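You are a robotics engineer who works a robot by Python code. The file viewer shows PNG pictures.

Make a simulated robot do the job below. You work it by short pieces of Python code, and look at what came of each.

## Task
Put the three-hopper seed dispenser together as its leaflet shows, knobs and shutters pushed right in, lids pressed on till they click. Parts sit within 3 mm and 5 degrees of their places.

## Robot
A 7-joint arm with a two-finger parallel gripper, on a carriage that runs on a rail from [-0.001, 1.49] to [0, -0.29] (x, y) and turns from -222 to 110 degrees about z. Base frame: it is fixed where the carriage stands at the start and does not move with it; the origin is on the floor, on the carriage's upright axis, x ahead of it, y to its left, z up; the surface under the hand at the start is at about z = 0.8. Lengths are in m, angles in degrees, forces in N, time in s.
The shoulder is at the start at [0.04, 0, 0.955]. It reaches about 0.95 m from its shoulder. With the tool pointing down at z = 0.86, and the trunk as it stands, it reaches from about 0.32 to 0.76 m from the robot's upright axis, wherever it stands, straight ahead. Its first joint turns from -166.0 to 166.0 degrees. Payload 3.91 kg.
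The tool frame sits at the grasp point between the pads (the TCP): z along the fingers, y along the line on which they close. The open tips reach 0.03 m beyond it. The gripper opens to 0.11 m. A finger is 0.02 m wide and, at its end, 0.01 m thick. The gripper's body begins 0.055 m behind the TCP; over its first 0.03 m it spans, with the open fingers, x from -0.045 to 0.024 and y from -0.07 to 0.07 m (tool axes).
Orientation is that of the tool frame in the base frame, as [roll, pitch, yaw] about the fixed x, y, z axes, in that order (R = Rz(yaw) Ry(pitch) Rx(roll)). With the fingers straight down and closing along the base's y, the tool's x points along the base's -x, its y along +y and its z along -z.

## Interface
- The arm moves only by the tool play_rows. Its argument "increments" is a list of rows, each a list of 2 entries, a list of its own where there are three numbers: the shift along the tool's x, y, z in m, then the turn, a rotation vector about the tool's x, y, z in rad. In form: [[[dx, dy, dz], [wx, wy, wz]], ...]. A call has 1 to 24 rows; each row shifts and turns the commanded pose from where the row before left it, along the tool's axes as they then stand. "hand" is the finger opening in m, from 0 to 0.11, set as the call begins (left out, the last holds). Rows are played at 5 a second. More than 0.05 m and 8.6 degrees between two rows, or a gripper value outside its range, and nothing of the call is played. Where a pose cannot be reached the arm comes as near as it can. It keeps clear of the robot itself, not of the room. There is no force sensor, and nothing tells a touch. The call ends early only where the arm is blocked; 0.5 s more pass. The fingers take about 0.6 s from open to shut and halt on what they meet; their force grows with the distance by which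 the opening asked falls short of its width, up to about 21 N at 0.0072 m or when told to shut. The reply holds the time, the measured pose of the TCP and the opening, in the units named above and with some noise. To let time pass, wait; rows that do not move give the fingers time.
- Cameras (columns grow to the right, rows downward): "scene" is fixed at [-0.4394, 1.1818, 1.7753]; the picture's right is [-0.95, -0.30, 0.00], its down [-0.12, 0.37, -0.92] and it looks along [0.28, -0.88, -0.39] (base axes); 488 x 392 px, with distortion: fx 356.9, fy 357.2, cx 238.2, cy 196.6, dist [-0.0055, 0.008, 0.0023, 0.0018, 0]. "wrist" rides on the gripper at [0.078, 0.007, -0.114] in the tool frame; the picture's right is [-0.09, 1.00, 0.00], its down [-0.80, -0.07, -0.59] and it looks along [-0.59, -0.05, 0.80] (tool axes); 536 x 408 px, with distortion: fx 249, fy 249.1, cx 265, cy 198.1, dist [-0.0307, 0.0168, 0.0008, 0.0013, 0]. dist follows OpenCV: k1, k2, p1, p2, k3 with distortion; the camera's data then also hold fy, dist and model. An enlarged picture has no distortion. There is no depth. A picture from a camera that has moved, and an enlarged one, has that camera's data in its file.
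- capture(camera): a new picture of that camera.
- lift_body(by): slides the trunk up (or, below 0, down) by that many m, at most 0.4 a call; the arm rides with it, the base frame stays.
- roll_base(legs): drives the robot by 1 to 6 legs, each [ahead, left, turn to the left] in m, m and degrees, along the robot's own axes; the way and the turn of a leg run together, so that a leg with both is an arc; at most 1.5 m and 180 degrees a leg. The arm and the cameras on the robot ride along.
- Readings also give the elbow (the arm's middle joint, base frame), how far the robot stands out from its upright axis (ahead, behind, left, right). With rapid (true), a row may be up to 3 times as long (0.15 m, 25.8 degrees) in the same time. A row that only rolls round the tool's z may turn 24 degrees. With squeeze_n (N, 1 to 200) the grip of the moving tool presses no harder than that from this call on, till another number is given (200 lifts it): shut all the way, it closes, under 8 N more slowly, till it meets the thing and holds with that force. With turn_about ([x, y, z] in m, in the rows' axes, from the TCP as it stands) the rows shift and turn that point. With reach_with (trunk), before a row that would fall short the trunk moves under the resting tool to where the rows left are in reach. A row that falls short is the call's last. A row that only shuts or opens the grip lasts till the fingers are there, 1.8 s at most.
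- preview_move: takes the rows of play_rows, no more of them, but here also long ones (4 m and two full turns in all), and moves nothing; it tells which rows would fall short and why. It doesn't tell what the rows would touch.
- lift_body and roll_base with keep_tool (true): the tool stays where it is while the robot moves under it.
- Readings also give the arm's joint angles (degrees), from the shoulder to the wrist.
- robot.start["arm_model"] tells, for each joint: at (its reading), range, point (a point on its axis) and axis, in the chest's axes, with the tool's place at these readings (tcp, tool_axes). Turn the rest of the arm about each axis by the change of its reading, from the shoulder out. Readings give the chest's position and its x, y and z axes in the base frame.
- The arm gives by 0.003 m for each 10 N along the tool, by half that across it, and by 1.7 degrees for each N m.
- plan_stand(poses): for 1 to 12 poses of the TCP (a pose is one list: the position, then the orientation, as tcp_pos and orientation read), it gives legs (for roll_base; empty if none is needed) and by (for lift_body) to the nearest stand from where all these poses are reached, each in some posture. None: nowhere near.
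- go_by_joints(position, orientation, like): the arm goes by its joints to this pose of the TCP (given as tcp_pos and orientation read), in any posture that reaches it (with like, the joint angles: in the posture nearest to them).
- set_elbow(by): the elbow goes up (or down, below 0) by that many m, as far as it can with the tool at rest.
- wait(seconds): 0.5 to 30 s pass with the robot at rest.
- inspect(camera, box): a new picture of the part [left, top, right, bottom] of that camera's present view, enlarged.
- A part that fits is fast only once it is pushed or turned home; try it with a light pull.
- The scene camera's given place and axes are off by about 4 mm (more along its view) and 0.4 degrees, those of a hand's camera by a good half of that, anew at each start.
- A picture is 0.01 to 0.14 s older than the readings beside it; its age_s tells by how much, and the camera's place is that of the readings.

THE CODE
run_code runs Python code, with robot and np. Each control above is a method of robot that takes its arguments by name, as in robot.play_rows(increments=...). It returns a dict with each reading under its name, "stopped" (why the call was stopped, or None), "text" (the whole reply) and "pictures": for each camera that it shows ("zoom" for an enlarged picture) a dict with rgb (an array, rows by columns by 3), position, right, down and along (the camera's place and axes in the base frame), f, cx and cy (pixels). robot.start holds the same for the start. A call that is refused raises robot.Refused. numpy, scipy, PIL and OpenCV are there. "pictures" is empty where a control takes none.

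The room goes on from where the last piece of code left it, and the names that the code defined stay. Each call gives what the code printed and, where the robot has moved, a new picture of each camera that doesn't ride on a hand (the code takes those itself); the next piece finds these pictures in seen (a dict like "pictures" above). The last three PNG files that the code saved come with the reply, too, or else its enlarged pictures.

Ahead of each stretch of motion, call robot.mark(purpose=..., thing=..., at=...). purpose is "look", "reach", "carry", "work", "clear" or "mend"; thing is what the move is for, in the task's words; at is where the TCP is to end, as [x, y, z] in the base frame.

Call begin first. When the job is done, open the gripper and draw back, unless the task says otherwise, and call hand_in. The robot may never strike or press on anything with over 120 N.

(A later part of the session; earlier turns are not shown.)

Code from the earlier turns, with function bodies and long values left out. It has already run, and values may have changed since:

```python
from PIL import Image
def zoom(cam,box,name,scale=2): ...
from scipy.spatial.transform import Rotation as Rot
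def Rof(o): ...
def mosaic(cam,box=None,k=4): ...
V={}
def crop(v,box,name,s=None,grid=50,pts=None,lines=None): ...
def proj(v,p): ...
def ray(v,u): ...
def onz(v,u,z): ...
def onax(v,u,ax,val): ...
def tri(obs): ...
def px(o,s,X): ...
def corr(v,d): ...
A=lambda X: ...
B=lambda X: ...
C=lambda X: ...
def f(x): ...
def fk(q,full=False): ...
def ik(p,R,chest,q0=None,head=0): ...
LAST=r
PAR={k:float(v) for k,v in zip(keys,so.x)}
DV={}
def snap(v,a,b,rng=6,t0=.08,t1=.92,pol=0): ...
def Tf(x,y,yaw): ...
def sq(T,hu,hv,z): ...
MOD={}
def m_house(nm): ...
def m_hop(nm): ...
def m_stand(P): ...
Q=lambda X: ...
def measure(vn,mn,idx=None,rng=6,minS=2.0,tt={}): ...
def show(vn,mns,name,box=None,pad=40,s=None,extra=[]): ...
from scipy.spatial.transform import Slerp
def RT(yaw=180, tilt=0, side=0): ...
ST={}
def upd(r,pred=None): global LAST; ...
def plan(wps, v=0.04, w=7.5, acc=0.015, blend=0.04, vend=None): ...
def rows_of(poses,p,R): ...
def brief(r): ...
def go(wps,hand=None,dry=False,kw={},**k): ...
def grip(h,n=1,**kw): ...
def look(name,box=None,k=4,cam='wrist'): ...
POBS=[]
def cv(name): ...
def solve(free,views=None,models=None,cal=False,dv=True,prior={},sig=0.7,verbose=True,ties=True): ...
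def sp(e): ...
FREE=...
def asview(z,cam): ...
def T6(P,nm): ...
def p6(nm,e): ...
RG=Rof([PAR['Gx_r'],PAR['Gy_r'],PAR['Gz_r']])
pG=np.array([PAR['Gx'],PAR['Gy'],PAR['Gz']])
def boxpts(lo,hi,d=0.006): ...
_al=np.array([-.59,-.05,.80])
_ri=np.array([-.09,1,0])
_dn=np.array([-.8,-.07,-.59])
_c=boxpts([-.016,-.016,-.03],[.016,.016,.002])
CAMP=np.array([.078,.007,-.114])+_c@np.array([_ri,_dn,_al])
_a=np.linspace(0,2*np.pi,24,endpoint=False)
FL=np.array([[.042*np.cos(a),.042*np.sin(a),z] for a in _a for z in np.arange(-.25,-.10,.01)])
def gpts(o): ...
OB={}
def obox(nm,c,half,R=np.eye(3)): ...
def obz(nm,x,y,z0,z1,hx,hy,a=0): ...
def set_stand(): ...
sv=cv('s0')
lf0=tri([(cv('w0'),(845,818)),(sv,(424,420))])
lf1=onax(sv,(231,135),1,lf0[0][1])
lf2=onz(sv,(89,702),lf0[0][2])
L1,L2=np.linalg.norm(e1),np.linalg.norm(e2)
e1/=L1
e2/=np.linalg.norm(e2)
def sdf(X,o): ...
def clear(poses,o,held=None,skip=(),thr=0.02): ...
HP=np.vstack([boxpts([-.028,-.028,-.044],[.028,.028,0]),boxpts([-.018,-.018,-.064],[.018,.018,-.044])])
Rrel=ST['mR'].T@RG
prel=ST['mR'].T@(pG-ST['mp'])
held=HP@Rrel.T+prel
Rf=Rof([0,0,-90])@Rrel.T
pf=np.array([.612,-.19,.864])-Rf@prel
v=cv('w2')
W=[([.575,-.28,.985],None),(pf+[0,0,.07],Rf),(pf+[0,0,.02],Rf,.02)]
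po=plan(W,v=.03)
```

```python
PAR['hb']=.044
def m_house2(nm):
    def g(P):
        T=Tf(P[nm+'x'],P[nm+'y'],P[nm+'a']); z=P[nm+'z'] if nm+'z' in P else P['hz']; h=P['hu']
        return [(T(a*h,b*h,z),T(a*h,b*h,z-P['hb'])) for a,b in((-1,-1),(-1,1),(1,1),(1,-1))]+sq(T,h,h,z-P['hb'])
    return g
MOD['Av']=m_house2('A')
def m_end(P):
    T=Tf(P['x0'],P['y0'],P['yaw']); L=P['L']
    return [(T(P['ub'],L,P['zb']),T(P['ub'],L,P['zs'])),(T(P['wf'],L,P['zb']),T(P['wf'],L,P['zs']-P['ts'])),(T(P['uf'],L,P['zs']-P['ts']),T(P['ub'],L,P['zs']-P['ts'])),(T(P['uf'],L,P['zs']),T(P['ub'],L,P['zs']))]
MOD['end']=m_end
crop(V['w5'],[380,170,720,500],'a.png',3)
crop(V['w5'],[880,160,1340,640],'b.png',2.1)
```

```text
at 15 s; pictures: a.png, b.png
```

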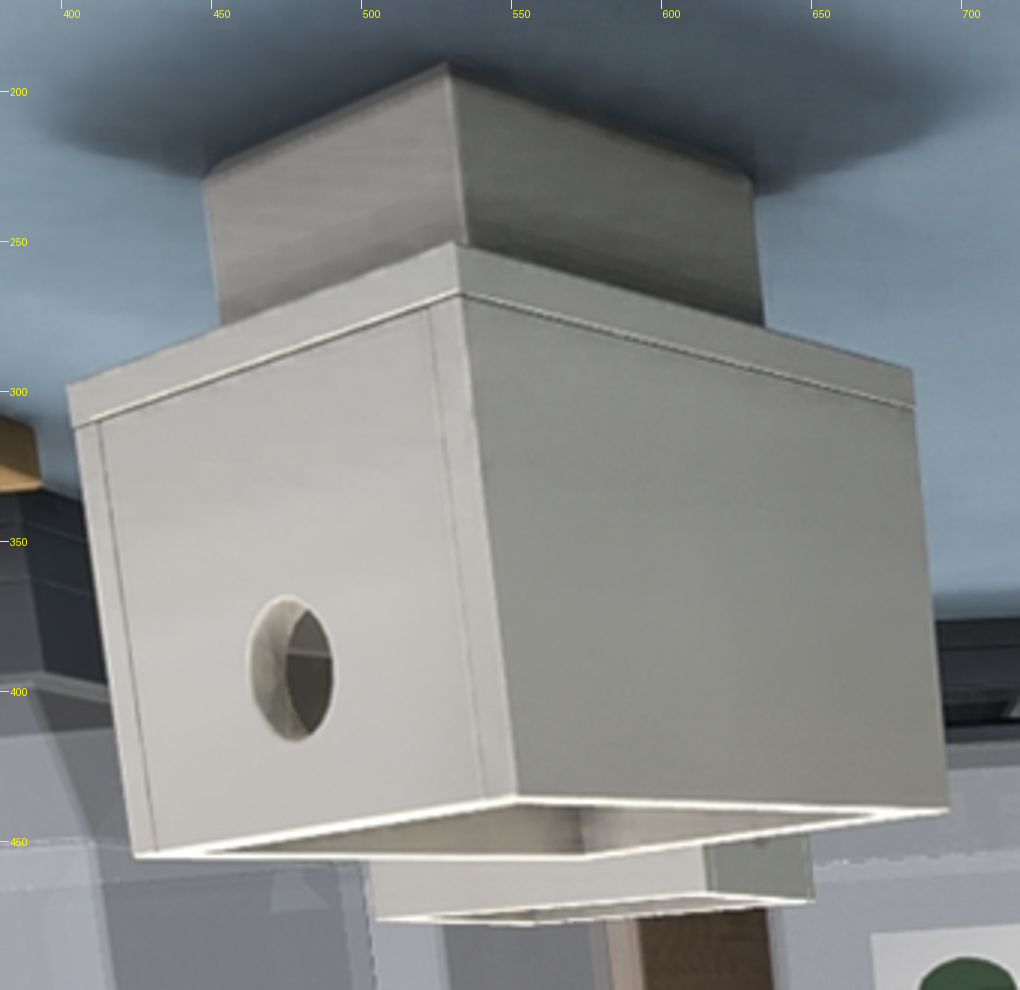

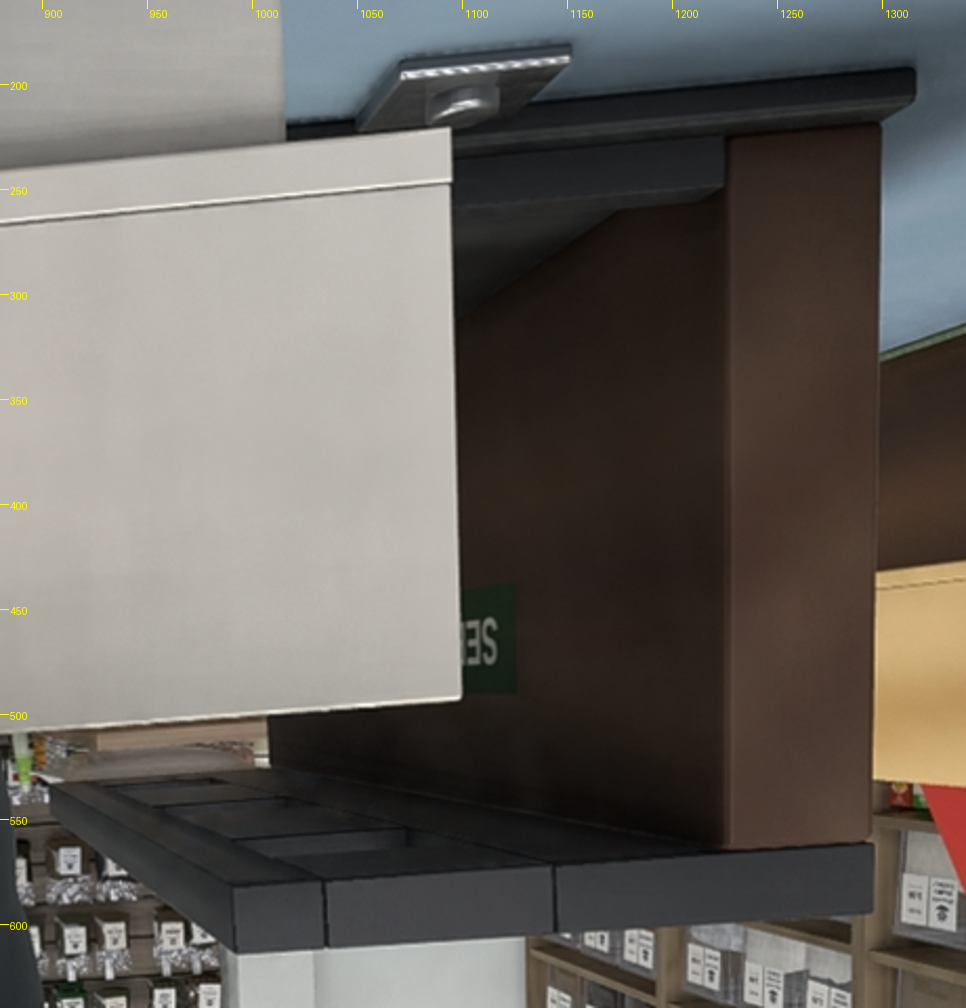

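```python
def hp(nm,e):
    c=compile(e,'e','eval'); return lambda P:Tf(P[nm+'x'],P[nm+'y'],P[nm+'a'])(*eval(c,{},P))
PAR.update(B2x=.4712,B2y=-.4175,B2a=2.5,Bx=.4804,By=-.4268,Ba=-16.72); MOD['B2']=m_house('B2')
for X,e in [((134,857),'hu,hu,hz'),((517,796),'hu,-hu,hz'),((949,809),'-hu,-hu,hz'),((584,859),'-hu,hu,hz'),((67,385),'hu,hu,hz-hb'),((454,240),'hu,-hu,hz-hb'),((912,369),'-hu,-hu,hz-hb')]:
    POBS.append(('w5','A',hp('A',e),np.array(px((380,170),3,X))))
for X,e in [((234,955),'uf,L,zs'),((873,913),'ub,L,zs'),((873,843),'ub,L,zs-ts'),((233,886),'uf,L,zs-ts'),((328,947),'-h,L,zs'),((557,933),'h,L,zs'),((50,783),'uf,-L,zs-ts'),((727,848),'wf,L,zs-ts'),((727,137),'wf,L,zb'),((882,123),'ub,L,zb'),((916,67),'bb,bL,zt')]:
    POBS.append(('w5','stand',sp(e),np.array(px((880,160),2.1,X))))
FREE+=['hb','ub','bb']
MODS=['A','B','C','H1','H2','H3','stand']
rp=solve(FREE,models=MODS,cal=True); print(DV); print(rp[('w5','A.pt')],rp[('w5','stand.pt')])
def fingcheck():
    v=cv('w2'); c=v['tR'].T@(v['P']-v['tp'])
    for X,y in [((335,551),-.0425),((360,640),-.0425),((822,511),.0425),((814,610),.0425)]:
        d=v['tR'].T@ray(v,px((0,0),1.176,X)); print(c+d*(y-c[1])/d[1])
    print('cam in tool',c)
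fingcheck()
```

```text
Ax=0.5188(0.0010) Ay=-0.2568(0.0009) Aa=119.98(0.14) Bx=0.4800(0.0010) By=-0.4256(0.0010) Ba=-16.75(0.13) Cx=0.5742(0.0010) Cy=-0.4455(0.0010) Ca=90.43(0.12) H1x=0.3802(0.0010) H1y=-0.3910(0.0010) H1a=1.05(0.12) H2x=0.3797(0.0010) H2y=-0.5174(0.0010) H2a=3.67(0.13) H3x=0.5053(0.0010) H3y=-0.5743(0.0010) H3a=-103.29(0.18) hz=0.8636(0.0015) hu=0.0280(0.0001) hv=0.0280(0.0001) ht=0.0040(0.0001) ht2=0.0040(0.0001) Hz=0.9194(0.0015) Hh=0.0423(0.0001) Ht=0.0027(0.0001) x0=0.6856(0.0010) y0=-0.4545(0.0010) yaw=0.11(0.08) zs=0.9292(0.0015) zb=0.8059(0.0016) zt=0.7999(0.0016) rf=-0.0450(0.0003) h=0.0187(0.0001) p=0.1044(0.0003) uf=-0.0340(0.0002) L=0.1601(0.0004) bf=-0.0698(0.0003) bL=0.1645(0.0004) ri=0.1520(0.0004) ro=0.1600(0.0004) rz=0.8131(0.0016) wf=0.0461(0.0003) ts=0.0117(0.0002) hb=0.0440(0.0002) ub=0.0693(0.0004) bb=0.0714(0.0005)
CAL {'wrist': array([ 0.0009, -0.0009,  0.0007, -0.0005, -0.0021, -0.0043]), 'scene': array([-0.0008, -0.0002, -0.0069, -0.0012,  0.0015, -0.0033])} [0.001  0.0015 0.0009 0.0011 0.001  0.0011]
w0/A n8 0.2 ; w1/A n8 0.1 ; s0/A n8 0.3 ; w0/B n8 0.2 ; w1/B n8 0.1 [1]; s0/B n8 0.4 ; w0/C n8 0.1 ; w1/C n8 0.2 ; s0/C n8 0.2 [7]; w1/H1 n8 0.4 ; w1/H2 n8 0.4 ; w1/H3 n6 0.5 ; w0/H1 n4 0.6 [5]; s0/H1 n4 0.3 ; s0/H3 n4 1.1 ; w0/stand n11 0.2 ; w1/stand n12 0.2 ; s0/stand n15 0.0 ; w2/C n8 0.2 ; w2/B n4 0.2 ; w2b/stand.pt n6 0.4 [0, 4]; w2c/stand.pt n6 0.3 [11]; w5/A.pt n7 0.3 ; w5/stand.pt n11 0.4 
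{'w0': array([-0.0003,  0.0003,  0.0003, -0.0002,  0.0001, -0.0014]), 'w1': array([ 0.0002, -0.    , -0.0005, -0.0001, -0.0001,  0.    ]), 'w2': array([ 0.0002, -0.0002,  0.0002,  0.0001,  0.    ,  0.0006]), 'w3': array([-0.0001,  0.0004, -0.0002, -0.0002,  0.    ,  0.0001]), 'w5': array([-0.    , -0.0001,  0.0001,  0.0001, -0.0002,  0.0005])}
{12: [-0.5, -0.1], 13: [-0.2, -0.3], 14: [0.9, 0.7], 15: [0.4, 0.3], 16: [0.5, -0.5], 17: [-0.1, 0.1], 18: [0.3, 0.3]} {19: [0.4, -0.6], 20: [-0.6, 0.2], 21: [-0.1, -0.2], 22: [-0.4, -0.6], 23: [-0.2, 0.4], 24: [-0.5, 0.2], 25: [-0.4, 0.7], 26: [-0.4, 2.0], 27: [0.3, -0.7], 28: [0.6, -0.8], 29: [0.0, 0.2]}
[ 0.012  -0.0425  0.0254]
[-0.0065 -0.0425  0.0255]
[0.0103 0.0425 0.03  ]
[-0.0096  0.0425  0.0299]
cam in tool [ 0.0781  0.0068 -0.1128]
at 15 s; pictures: none, as the robot has not moved
```

```python
go([([.5890,-.1672,.8745],Rf)],v=.012,acc=.006)
grip(0.016)
def m_tray(nm):
    def g(P):
        T=Tf(P[nm+'x'],P[nm+'y'],P[nm+'a']); z=P[nm+'z']
        return sq(T,P['tu'],P['tv'],z)+sq(T,P['tu']-P['tt'],P['tv']-P['tt'],z)+sq(T,P['tu'],P['tv'],z-P['th'])
    return g
MOD['T']=m_tray('T'); PAR.update(Tx=.632,Ty=.033,Ta=-1.6,Tz=.814,tu=.044,tv=.15,tt=.002,th=.014)
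for vn,X,e in [('w0',(984,757),'tu,-tv,Tz'),('w0',(966,621),'-tu,-tv,Tz'),('w0',(1541,591),'-tu,tv,Tz'),('w0',(967,607),'-tu,-tv,Tz-th'),('s0',(402,472),'tu,-tv,Tz'),('s0',(490,489),'-tu,-tv,Tz'),('s0',(236,699),'-tu,tv,Tz'),('s0',(135,674),'tu,tv,Tz'),('s0',(237,712),'-tu,tv,Tz-th')]:
    POBS.append((vn,'T',hp('T',e),np.array(X,float)))
solve('Tx Ty Ta Tz tu tv th'.split(),models=['T'],dv=False,ties=False)
show('w0',['T'],'a.png',pad=20); show('s0',['T'],'b.png',pad=20)
z=zoom('scene',[105,215,165,265],'c.png',1.5)
```

```text
t 16.3 tcp [0.5879, -0.1667, 0.8742] [-179.9, 61.0, 90.1] open 0.0036 q [-57.2, 73.2, -50.9, 75.3, -6.3, 72.7, 116.0] chest z 1.0554 
   err mm [-1.1  0.5 -0.3] deg [0.11 0.1  0.12]
t 16.8 tcp [0.5879, -0.1666, 0.8744] [-179.9, 61.0, 90.1] open 0.0158 q [-57.2, 73.2, -50.9, 75.3, -6.3, 72.7, 116.0] chest z 1.0554 
Tx=0.6329(0.0004) Ty=0.0338(0.0003) Ta=-1.76(0.13) Tz=0.8135(0.0005) tu=0.0448(0.0004) tv=0.1501(0.0003) th=0.0119(0.0010)
w0/T.pt n4 0.7 [1]; s0/T.pt n5 0.4 
a.png origin 945 560 scale 1.951
b.png origin 115 450 scale 3.03
at 17 s; pictures: scene, a.png, b.png, c.png
```

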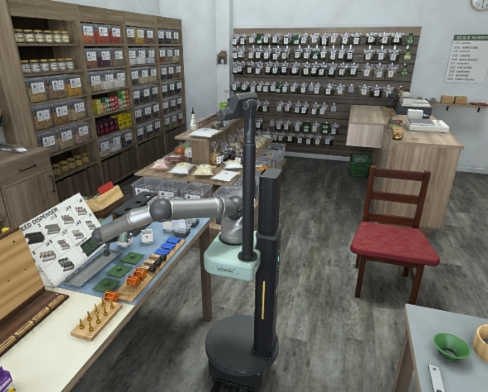

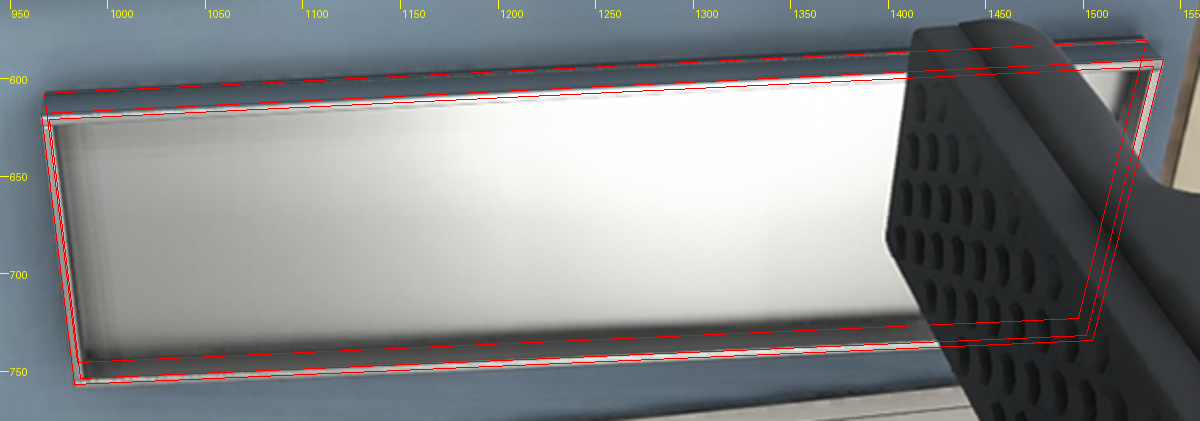

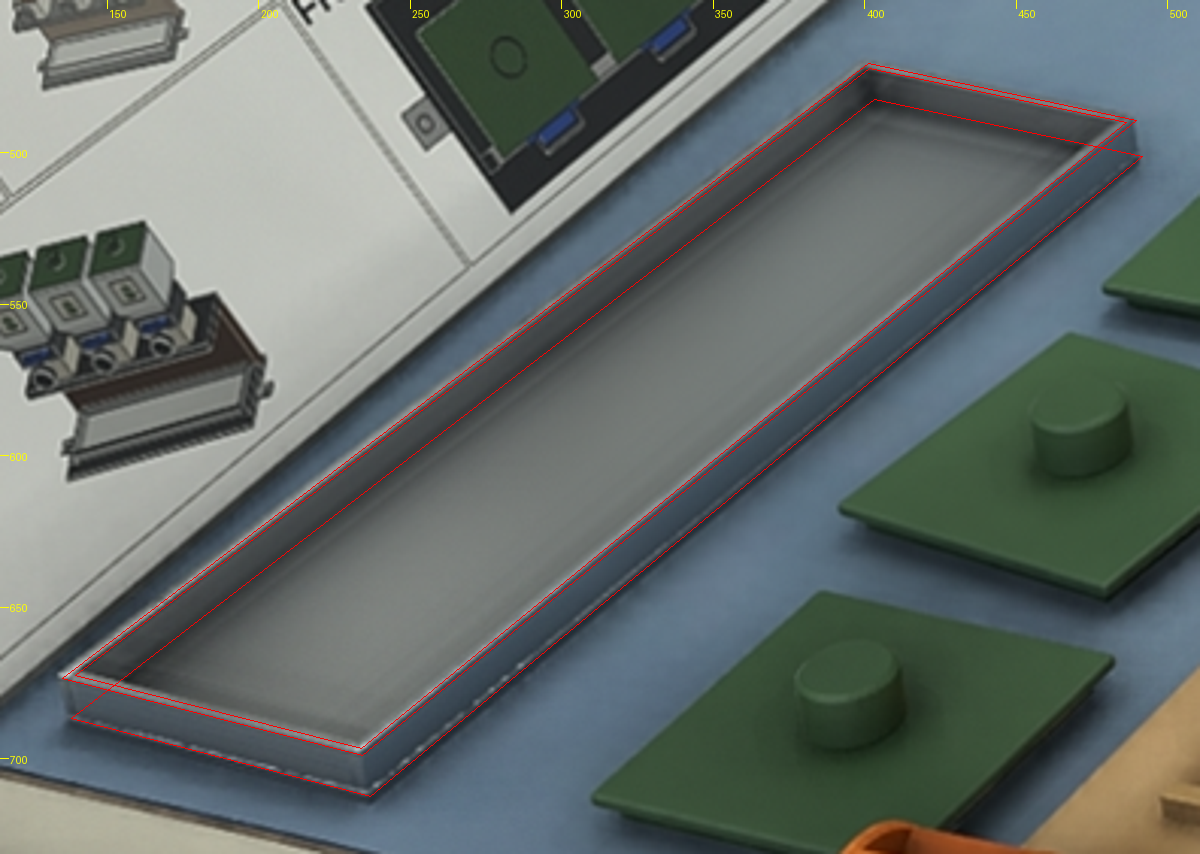

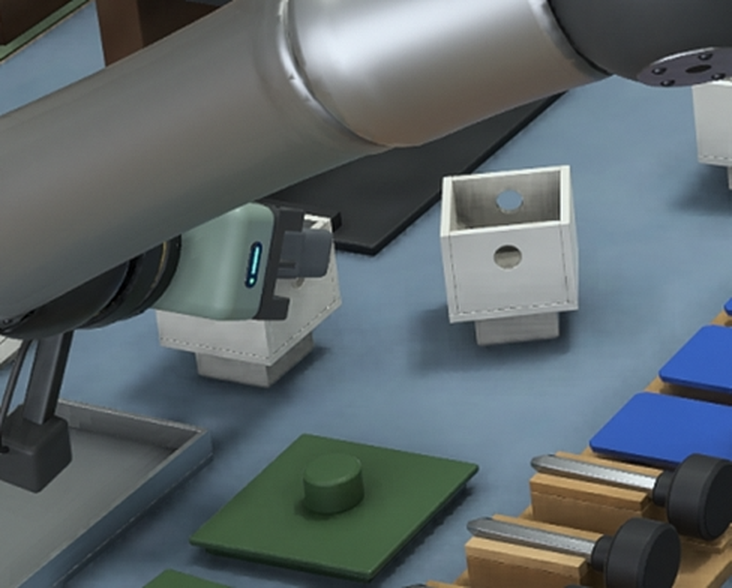

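```python
PAR.update(C2x=.612,C2y=-.19,C2a=0); MOD['C2']=m_house('C2'); obz('C',.612,-.19,.8,.864,.028,.028)
OB.pop('tray'); obz('tray',PAR['Tx'],PAR['Ty'],.8,.814,.045,.15,PAR['Ta'])
gT=Tf(PAR['Tx'],PAR['Ty'],PAR['Ta'])(-.0438,0,0.8335); RTt=RT(90+PAR['Ta']); print(gT)
robot.mark(purpose='reach',thing='tray',at=gT.round(4).tolist())
W=[(ST['p']+[0,0.002,.035],ST['R'],.02),([.589,-.05,.935],None),([gT[0],gT[1],.885],RTt)]
po=plan(W,blend=.02); clear(po,.016)
go(W,blend=.02)
look('w6',[60,0,480,250],3)
show('w6',['T'],'a.png',box=[0,0,1260,750],s=.95)
V['s6']=mosaic('scene',[60,195,160,290],6)
show('s6',['T','C2'],'b.png',box=[0,0,600,570],s=1.7)
```

```text
[0.5891 0.0352 0.8335]
clear(13 rows): fing-C -11@0
t 19.8 tcp [0.5908, 0.0362, 0.8858] [-180.0, 0.1, 88.4] open 0.0158 q [-47.6, 55.4, -29.6, 72.0, 28.1, 59.8, 106.1] chest z 1.0552 
   err mm [1.7 1.  0.8] deg [-0.1   0.    0.16]
a.png origin 0 0 scale 0.95
b.png origin 0 0 scale 1.7
at 20 s; pictures: scene, a.png, b.png
```

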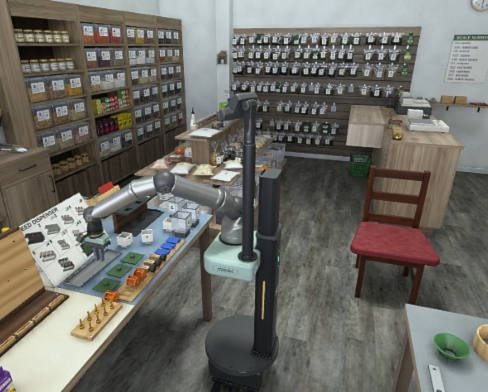

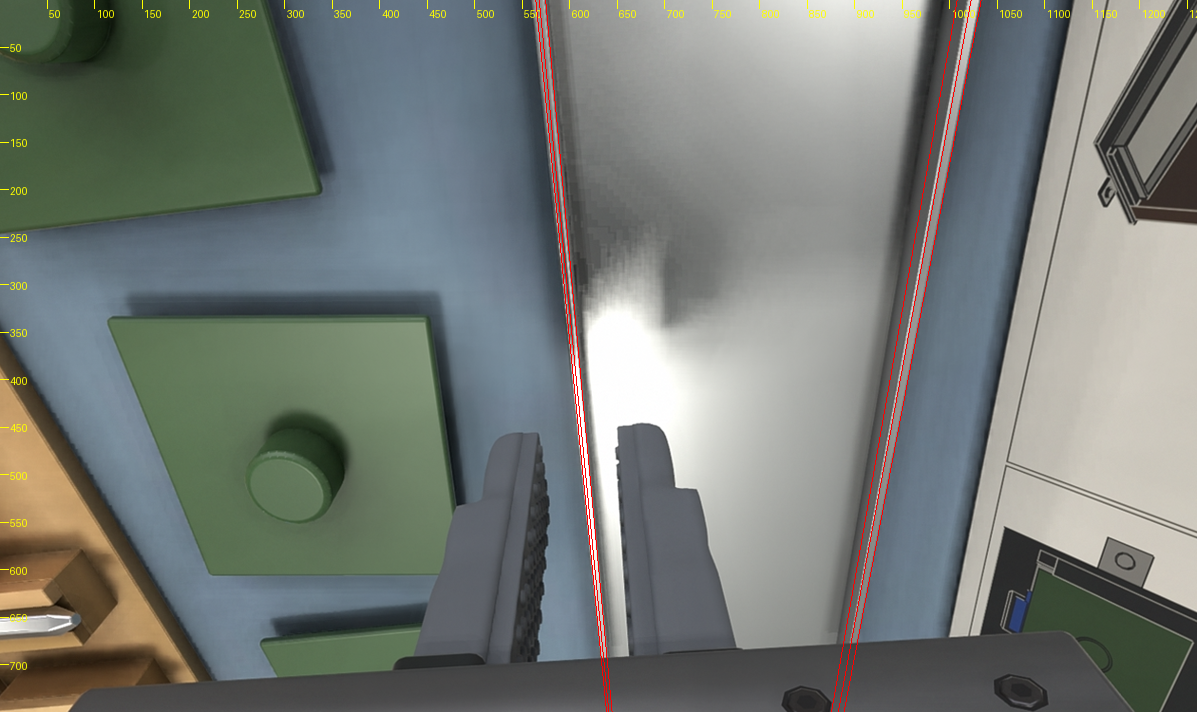

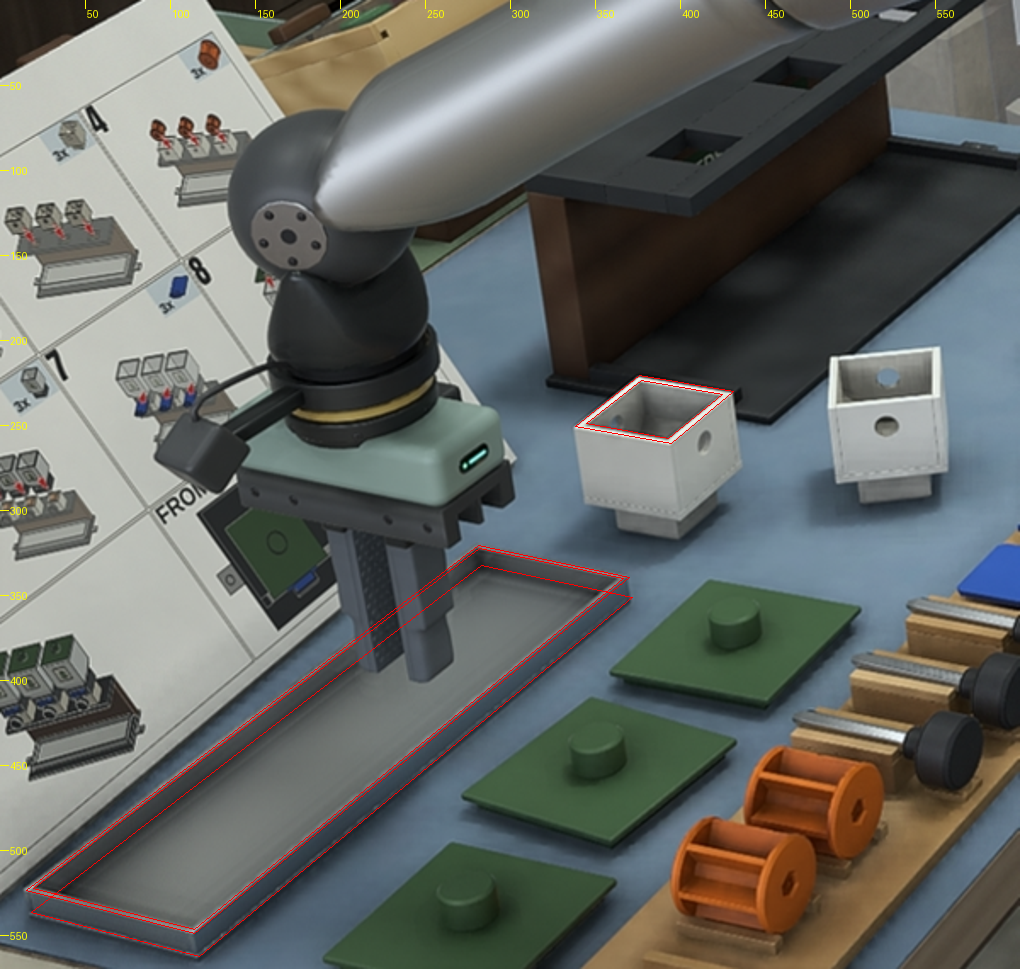

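```python
go([([gT[0]-.0003,gT[1],.8338],RTt)],v=.02,acc=.008)
grip(0.0,squeeze_n=6)
look('w7',[180,0,480,250],3)
show('w7',['T'],'a.png',box=[0,0,900,750],s=1.2)
```

```text
t 21.3 tcp [0.5887, 0.0342, 0.8337] [-180.0, -0.1, 87.9] open 0.0157 q [-46.9, 59.1, -28.0, 73.4, 29.6, 54.7, 105.5] chest z 1.0553 
   err mm [-0.1 -1.  -0.1] deg [ 0.1  -0.   -0.34]
t 22.7 tcp [0.5884, 0.034, 0.8338] [179.9, 0.0, 88.0] open 0.0028 q [-46.9, 59.0, -27.9, 73.7, 29.6, 54.3, 105.2] chest z 1.0552 
a.png origin 0 0 scale 1.2
at 23 s; pictures: scene, a.png
```

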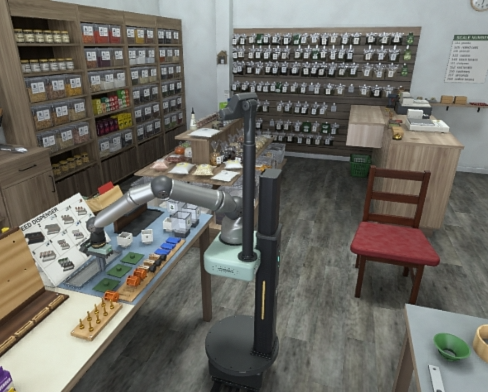

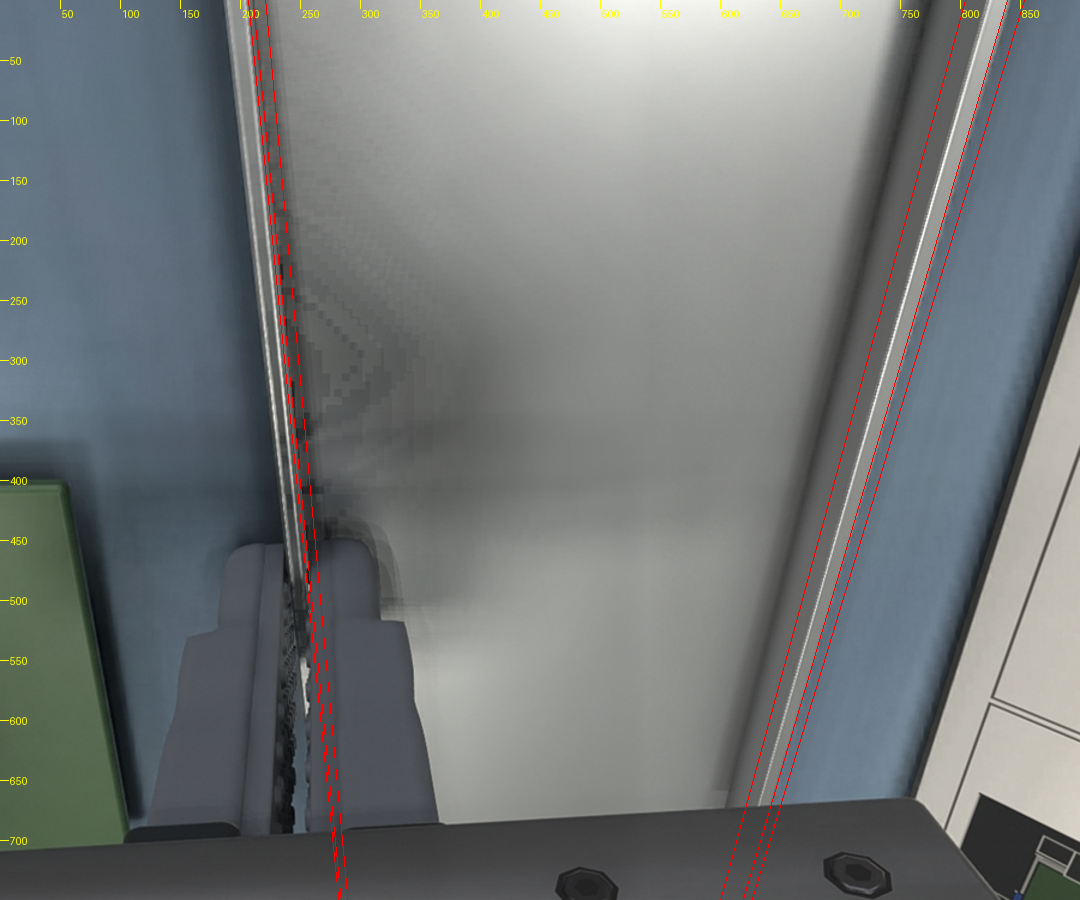

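```python
gT_tcp=ST['p'].copy(); gT_R=ST['R'].copy()
robot.mark(purpose='carry',thing='tray',at=[0.575,-0.4545,0.840])
grip(0.0,squeeze_n=200)
go([(ST['p']+[-.002,0,.04],ST['R'])],v=.012,acc=.006)
look('w8',[180,0,480,250],3)
Image.fromarray(np.hstack([V['w7']['rgb'],V['w8']['rgb']])).resize((1260,525)).save('a.png')
V['s8']=mosaic('scene',[55,215,155,295],6)
show('s8',['T'],'b.png',box=[0,0,600,480],s=1.8)
```

```text
t 23.2 tcp [0.5884, 0.034, 0.8338] [179.9, 0.0, 88.0] open 0.0028 q [-46.9, 59.0, -27.9, 73.7, 29.5, 54.3, 105.2] chest z 1.0552 
t 24.7 tcp [0.5875, 0.0339, 0.8745] [-179.8, 0.0, 88.0] open 0.0027 q [-47.6, 55.5, -29.0, 73.8, 28.2, 57.9, 106.1] chest z 1.0552 
   err mm [ 1.  -0.3  0.7] deg [-0.    0.28 -0.02]
b.png origin 0 0 scale 1.8
at 25 s; pictures: scene, a.png, b.png
```

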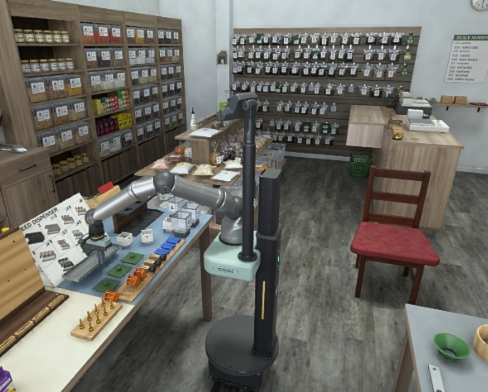

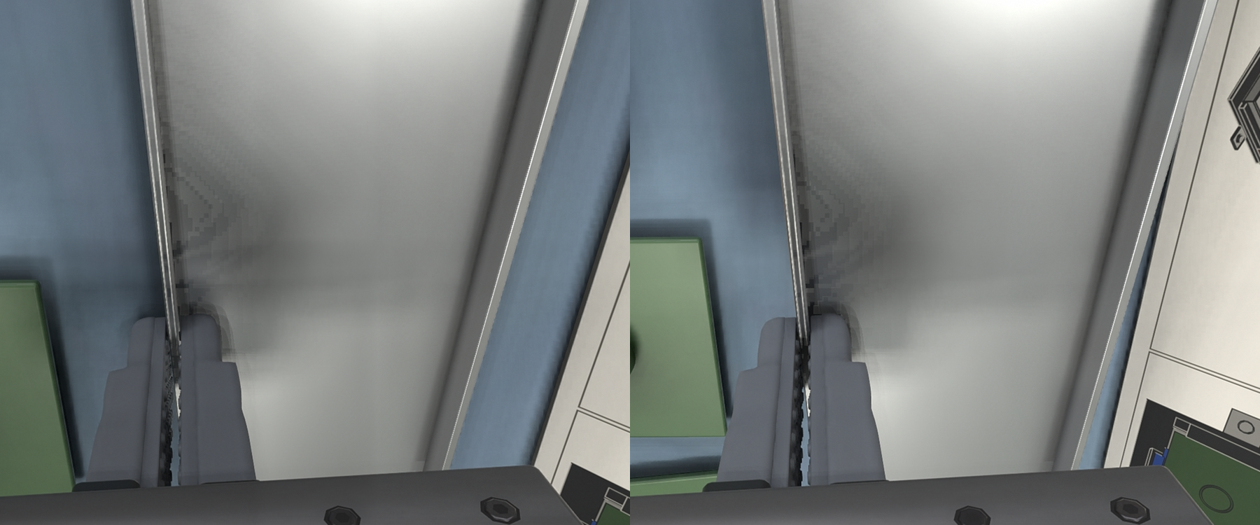

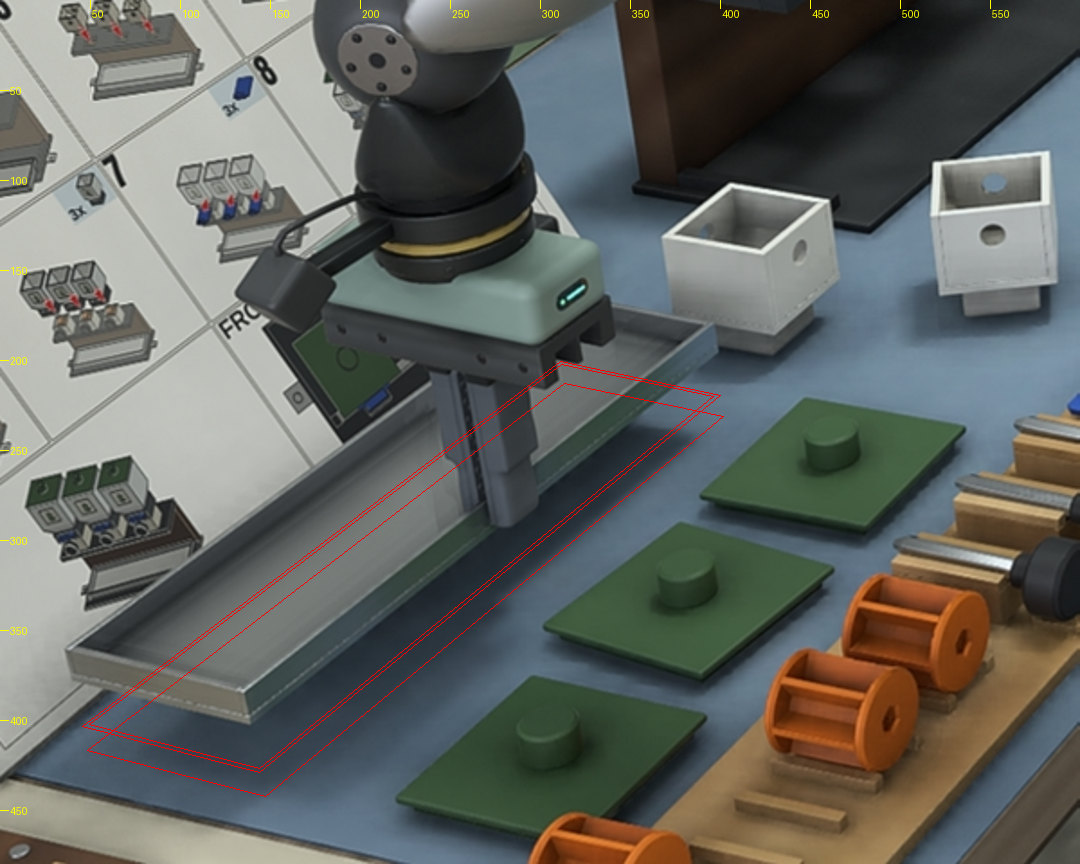

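```python
v=cv('w0'); Rw=Rof(robot.start['orientation']); c=Rw.T@(v['P']-np.array(robot.start['tcp_pos']))
for X in [(357,968),(1745,888),(1885,1090),(222,1170)]:
    d=Rw.T@ray(v,X); print(c+d*(.024-c[0])/d[0])
OB.pop('tray'); OB.pop('B'); obz('B',PAR['B2x'],PAR['B2y'],.8,.864,.028,.028,PAR['B2a'])
heldT=boxpts([-.149,-.0015,.0198],[.151,.0885,.0338])
RS=RT(90+PAR['yaw']); yT=PAR['y0']-.001
W=[([.583,.025,.921],None),([.578,-.2,.922],RS),([.577,yT,.921],RS),([.577,yT,.853],RS,.02)]
po=plan(W,v=.035,blend=.03); clear(po,.003,heldT,thr=.03)
```

```text
[ 0.024  -0.0543 -0.0557]
[ 0.024   0.056  -0.0559]
[ 0.024   0.0546 -0.0741]
[ 0.024  -0.0527 -0.0742]
clear(20 rows): held-rail+ 6@19, body-shelf 7@18, held-rail- 7@19, held-base 14@19, held-shelf 15@8, held-H3 19@16, held-table 19@19, fing-table 23@19, held-C 23@3, fing-C 28@7, fing-lids 28@0, held-A 29@15, fing-A 29@10
at 25 s; pictures: none, as the robot has not moved
```

```python
W=[([.583,.025,.921],None),([.578,-.2,.922],RS),([.578,yT,.921],RS),([.578,yT,.852],RS,.02)]
go(W,v=.035,blend=.03)
V['s9']=mosaic('scene',[115,195,185,250],6)
def tray_now():
    c=ST['mp']+ST['mR']@[.001,.0435,.0198]; a=np.degrees(np.arctan2(ST['mR'][1,1],ST['mR'][0,1])); return c,a
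c,a=tray_now(); print(c,a); PAR.update(T2x=c[0],T2y=c[1],T2z=c[2],T2a=a,tu=.045,th=.014,tt=.003); MOD['T2']=m_tray('T2')
show('s9',['T2','stand'],'a.png',box=[0,0,420,330],s=2.8)
crop(V['s9'],[0,0,420,330],'b.png',2.8)
```

```text
t 29.1 tcp [0.5739, -0.4541, 0.8499] [-179.9, 0.1, 89.6] open 0.0027 q [-3.7, 47.9, -29.0, 94.6, 30.2, 45.5, 51.3] chest z 1.0547 
   err mm [-4.1  1.4 -2.1] deg [-0.1   0.1  -0.51]
[ 0.6174 -0.4534  0.83  ] -0.40017453301382455
a.png origin 0 0 scale 2.8
at 29 s; pictures: scene, a.png, b.png
```

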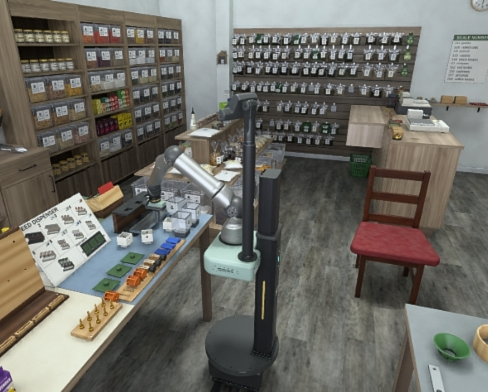

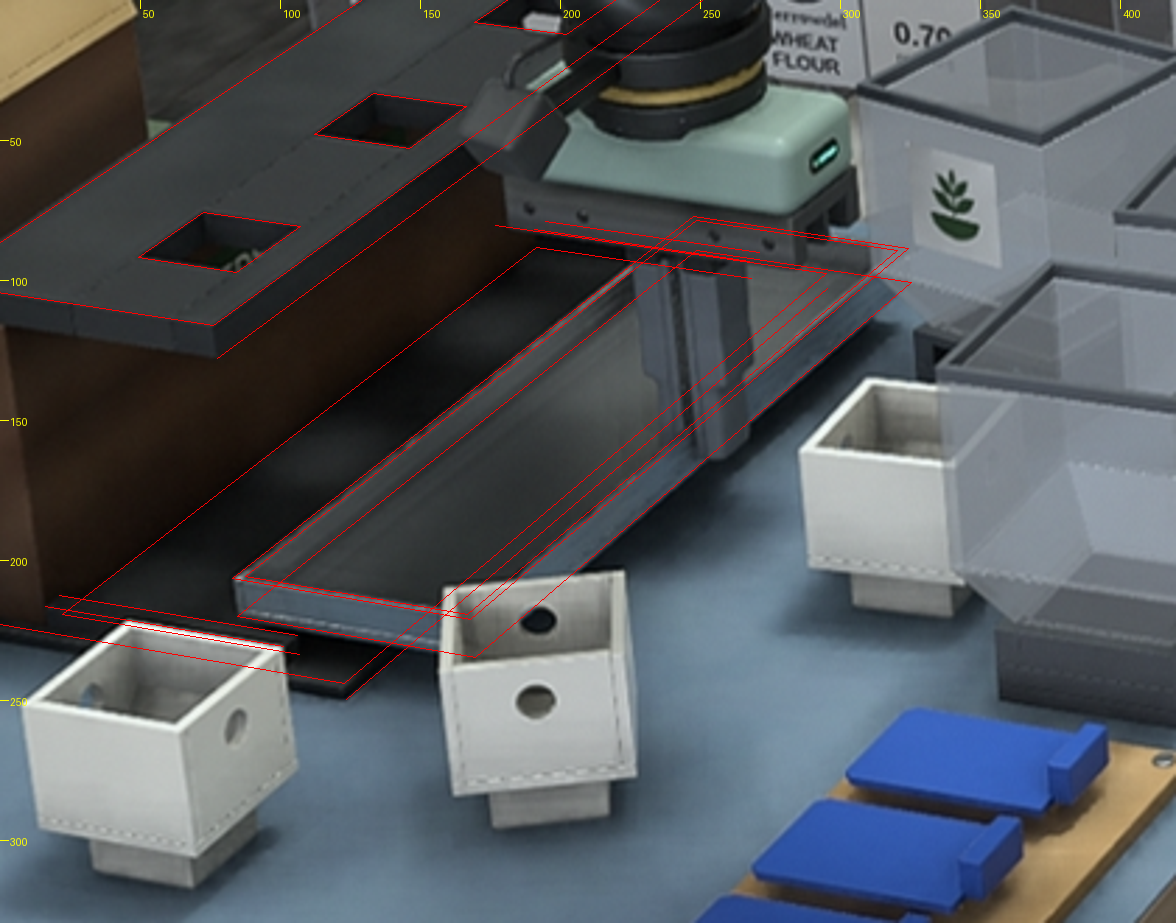

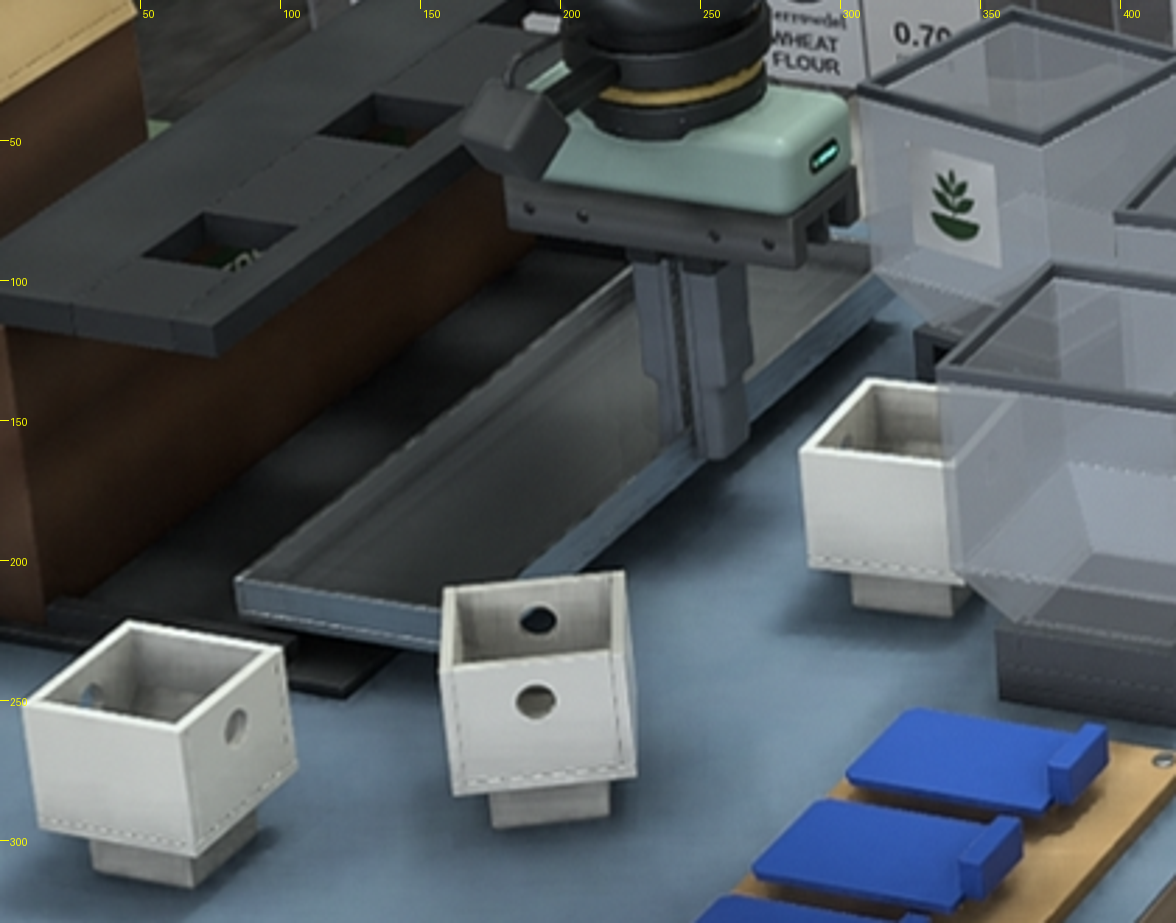

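```python
ST['cp'],ST['cR']=ST['p'].copy(),ST['R'].copy()
LOG=[]
def rv(R): return Rot.from_matrix(R).as_rotvec()
def RV(w): return Rot.from_rotvec(w).as_matrix()
def upd2(r,c,gain=0.25):
    global LAST
    LAST=r; p=np.array(r['tcp_pos']); R=Rof(r['orientation']); ST['mp'],ST['mR'],ST['open']=p,R,r['opening']; ST['p'],ST['R']=p,R
    e=p-c[0]; w=rv(R@c[1].T); LOG.append((r['clock'],e,w))
    if r['stopped']: gain=1
    ST['cp']=c[0]+gain*e; ST['cR']=RV(gain*w)@c[1]; return e,w
def go(wps,hand=None,dry=False,kw={},keep=0.12,gain=0.25,**k):
    poses=plan(wps,**k); p,R=ST['cp'],ST['cR']; dp=p-ST['p']; dw=rv(R@ST['R'].T); cm=[]; s=0; q0,Q0=ST['p'],ST['R']
    for q,Q_ in poses:
        s+=np.linalg.norm(q-q0)+0.15*np.linalg.norm(rv(Q_@Q0.T)); q0,Q0=q,Q_; f=np.exp(-(s/keep)**2); cm.append((q+dp*f,RV(dw*f)@Q_))
    if dry:
        rows=rows_of(cm[::int(np.ceil(len(cm)/23))]+[cm[-1]],p,R); t=robot.preview_move(increments=rows)['text']; print(len(poses),t); return poses
    nch=int(np.ceil(len(cm)/24))
    for c in np.array_split(np.arange(len(cm)),nch):
        ch=[cm[i] for i in c]; a=dict(increments=rows_of(ch,p,R),**kw)
        if hand is not None: a['hand']=hand
        r=robot.play_rows(**a); p,R=ch[-1]
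        if r['stopped']: break
    e,w=upd2(r,(p,R),gain); brief(r); print('   to target mm',((ST['mp']-poses[-1][0])*1000).round(1),'deg',np.degrees(rv(ST['mR']@poses[-1][1].T)).round(2),'| to cmd',(e*1000).round(1),np.degrees(w).round(2))
    if r['stopped']: print(r['text']); raise RuntimeError('stopped')
    return r
def grip(h,n=1,**kw):
    r=robot.play_rows(increments=[[[0,0,0],[0,0,0]]]*n,hand=h,**kw); upd2(r,(ST['cp'],ST['cR']),0); brief(r); return r
go([([.5745,-.4555,.8405],RS),([.586,-.4555,.8402],RS)],v=.008,acc=.005,blend=.003)
V['s10']=mosaic('scene',[115,195,185,250],6)
c,a=tray_now(); print(c,a); PAR.update(T2x=c[0],T2y=c[1],T2z=c[2],T2a=a)
show('s10',['T2'],'a.png',box=[0,0,420,330],s=2.8)
look('w10',[180,0,480,250],3)
Image.fromarray(np.hstack([V['w8']['rgb'],V['w10']['rgb']])).resize((1260,525)).save('b.png')
```

```text
t 30.3 tcp [0.588, -0.4561, 0.8404] [179.8, 0.1, 90.1] open 0.0027 q [-3.0, 50.2, -28.3, 91.6, 30.6, 45.9, 51.4] chest z 1.0554 
   to target mm [ 2.  -0.6  0.2] deg [-0.1  -0.2  -0.01] | to cmd [ 2.  -0.6  0.2] [-0.1  -0.2  -0.01]
[ 0.6316 -0.4551  0.8208] 0.100349067090931
a.png origin 0 0 scale 2.8
at 30 s; pictures: scene, a.png, b.png
```

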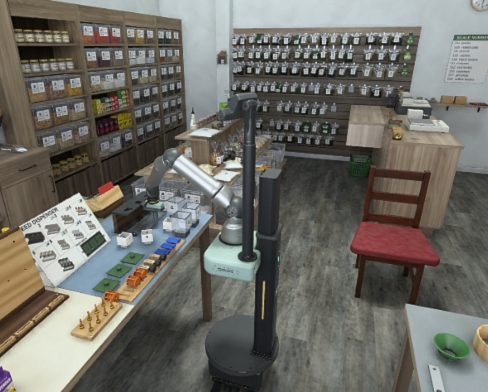

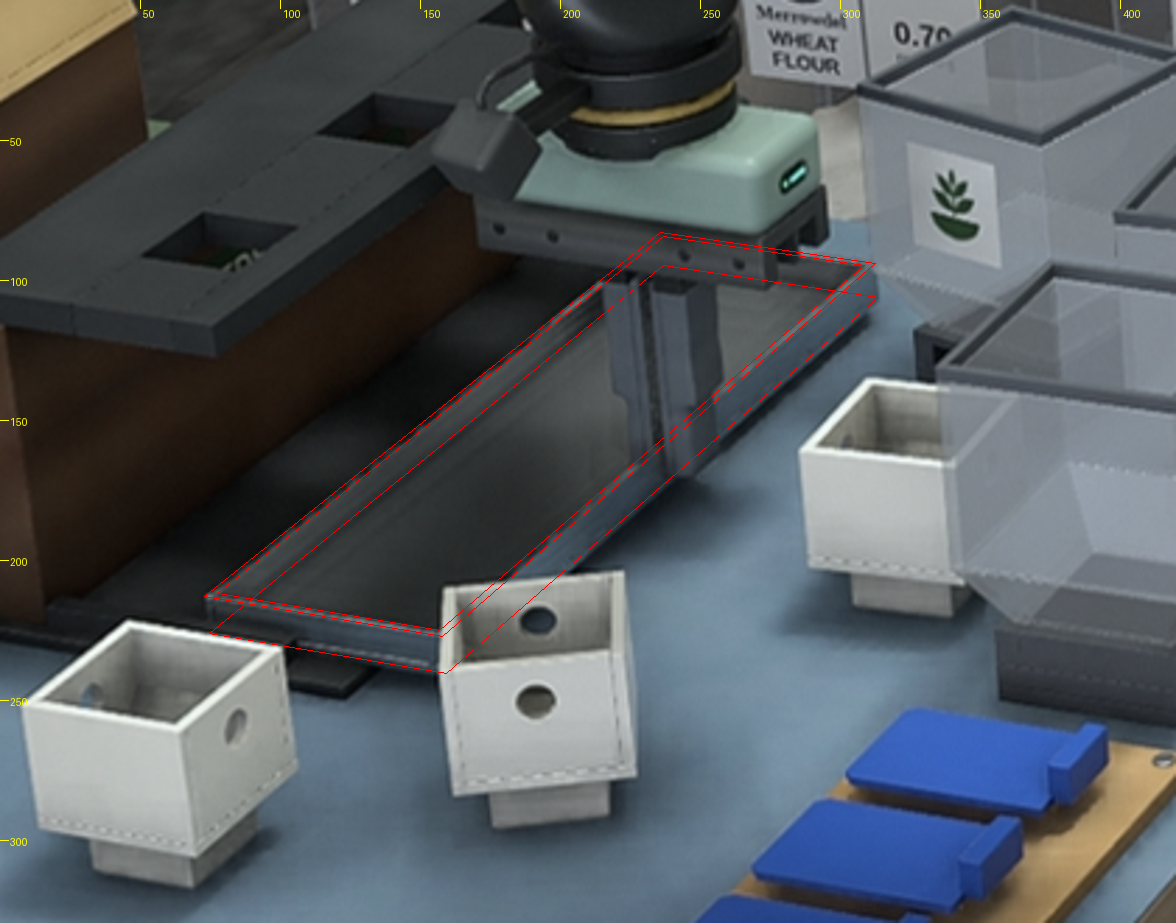

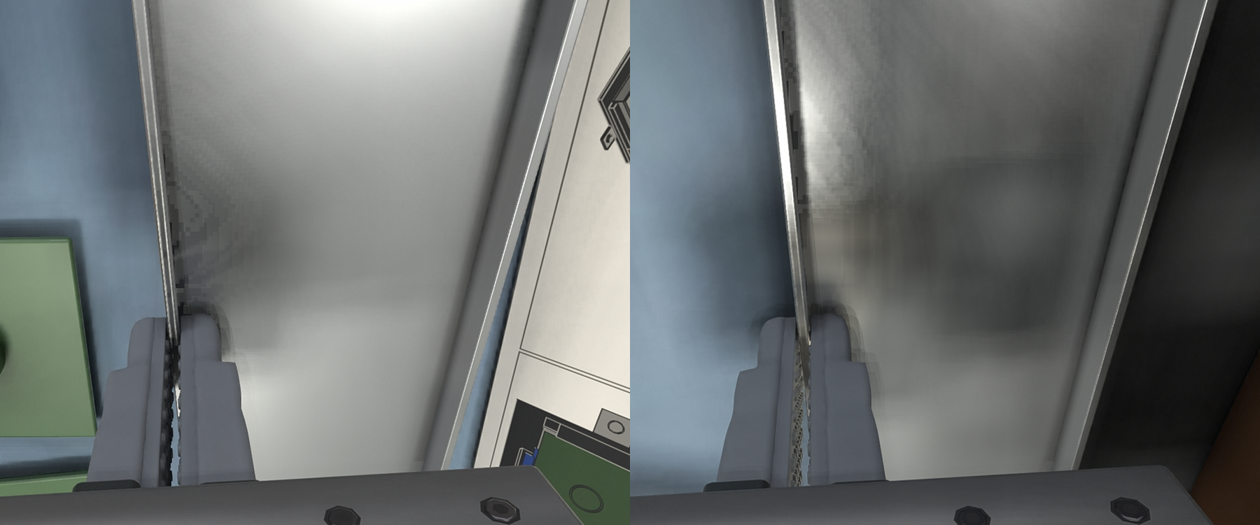

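```python
robot.mark(purpose='clear',thing='tray',at=[0.566,-0.4545,0.86])
grip(0.014)
def pushpose(xl,th,zl=.8135,y=-.4545):
    R=RT(180.1,th); return (np.array([xl,y,zl])-R@[-.01,0,.03],R)
W1=[(ST['p']+[0,0,.024],ST['R'],.02),([.566,-.4545,.868],RT(140,1)),(pushpose(.577,5,.83)[0],RT(180.1,5)),pushpose(.578,5)]
po=plan(W1,blend=.01); obz('tray',.6315,-.455,.806,.82,.045,.15); clear(po,.03); OB.pop('tray')
W2=[pushpose(.60,10),pushpose(.625,16),pushpose(.6417,18,.8145)]
sv_=dict(ST); ST['p'],ST['R']=W1[-1][:2]; po=plan(W2,v=.012); clear(po,.07); ST.update(sv_)
```

```text
t 30.9 tcp [0.5882, -0.4563, 0.8406] [179.7, 0.0, 90.6] open 0.0138 q [-2.9, 50.2, -28.2, 91.5, 30.4, 46.0, 51.0] chest z 1.0555 
clear(16 rows): fing-tray -7@0, body-shelf -4@0, fing-base 8@0, fing-table 12@15, body-H3 16@15
clear(6 rows): fing-base 3@5, body-shelf 7@5, fing-table 8@4, body-H3 16@0
at 31 s; pictures: scene
```

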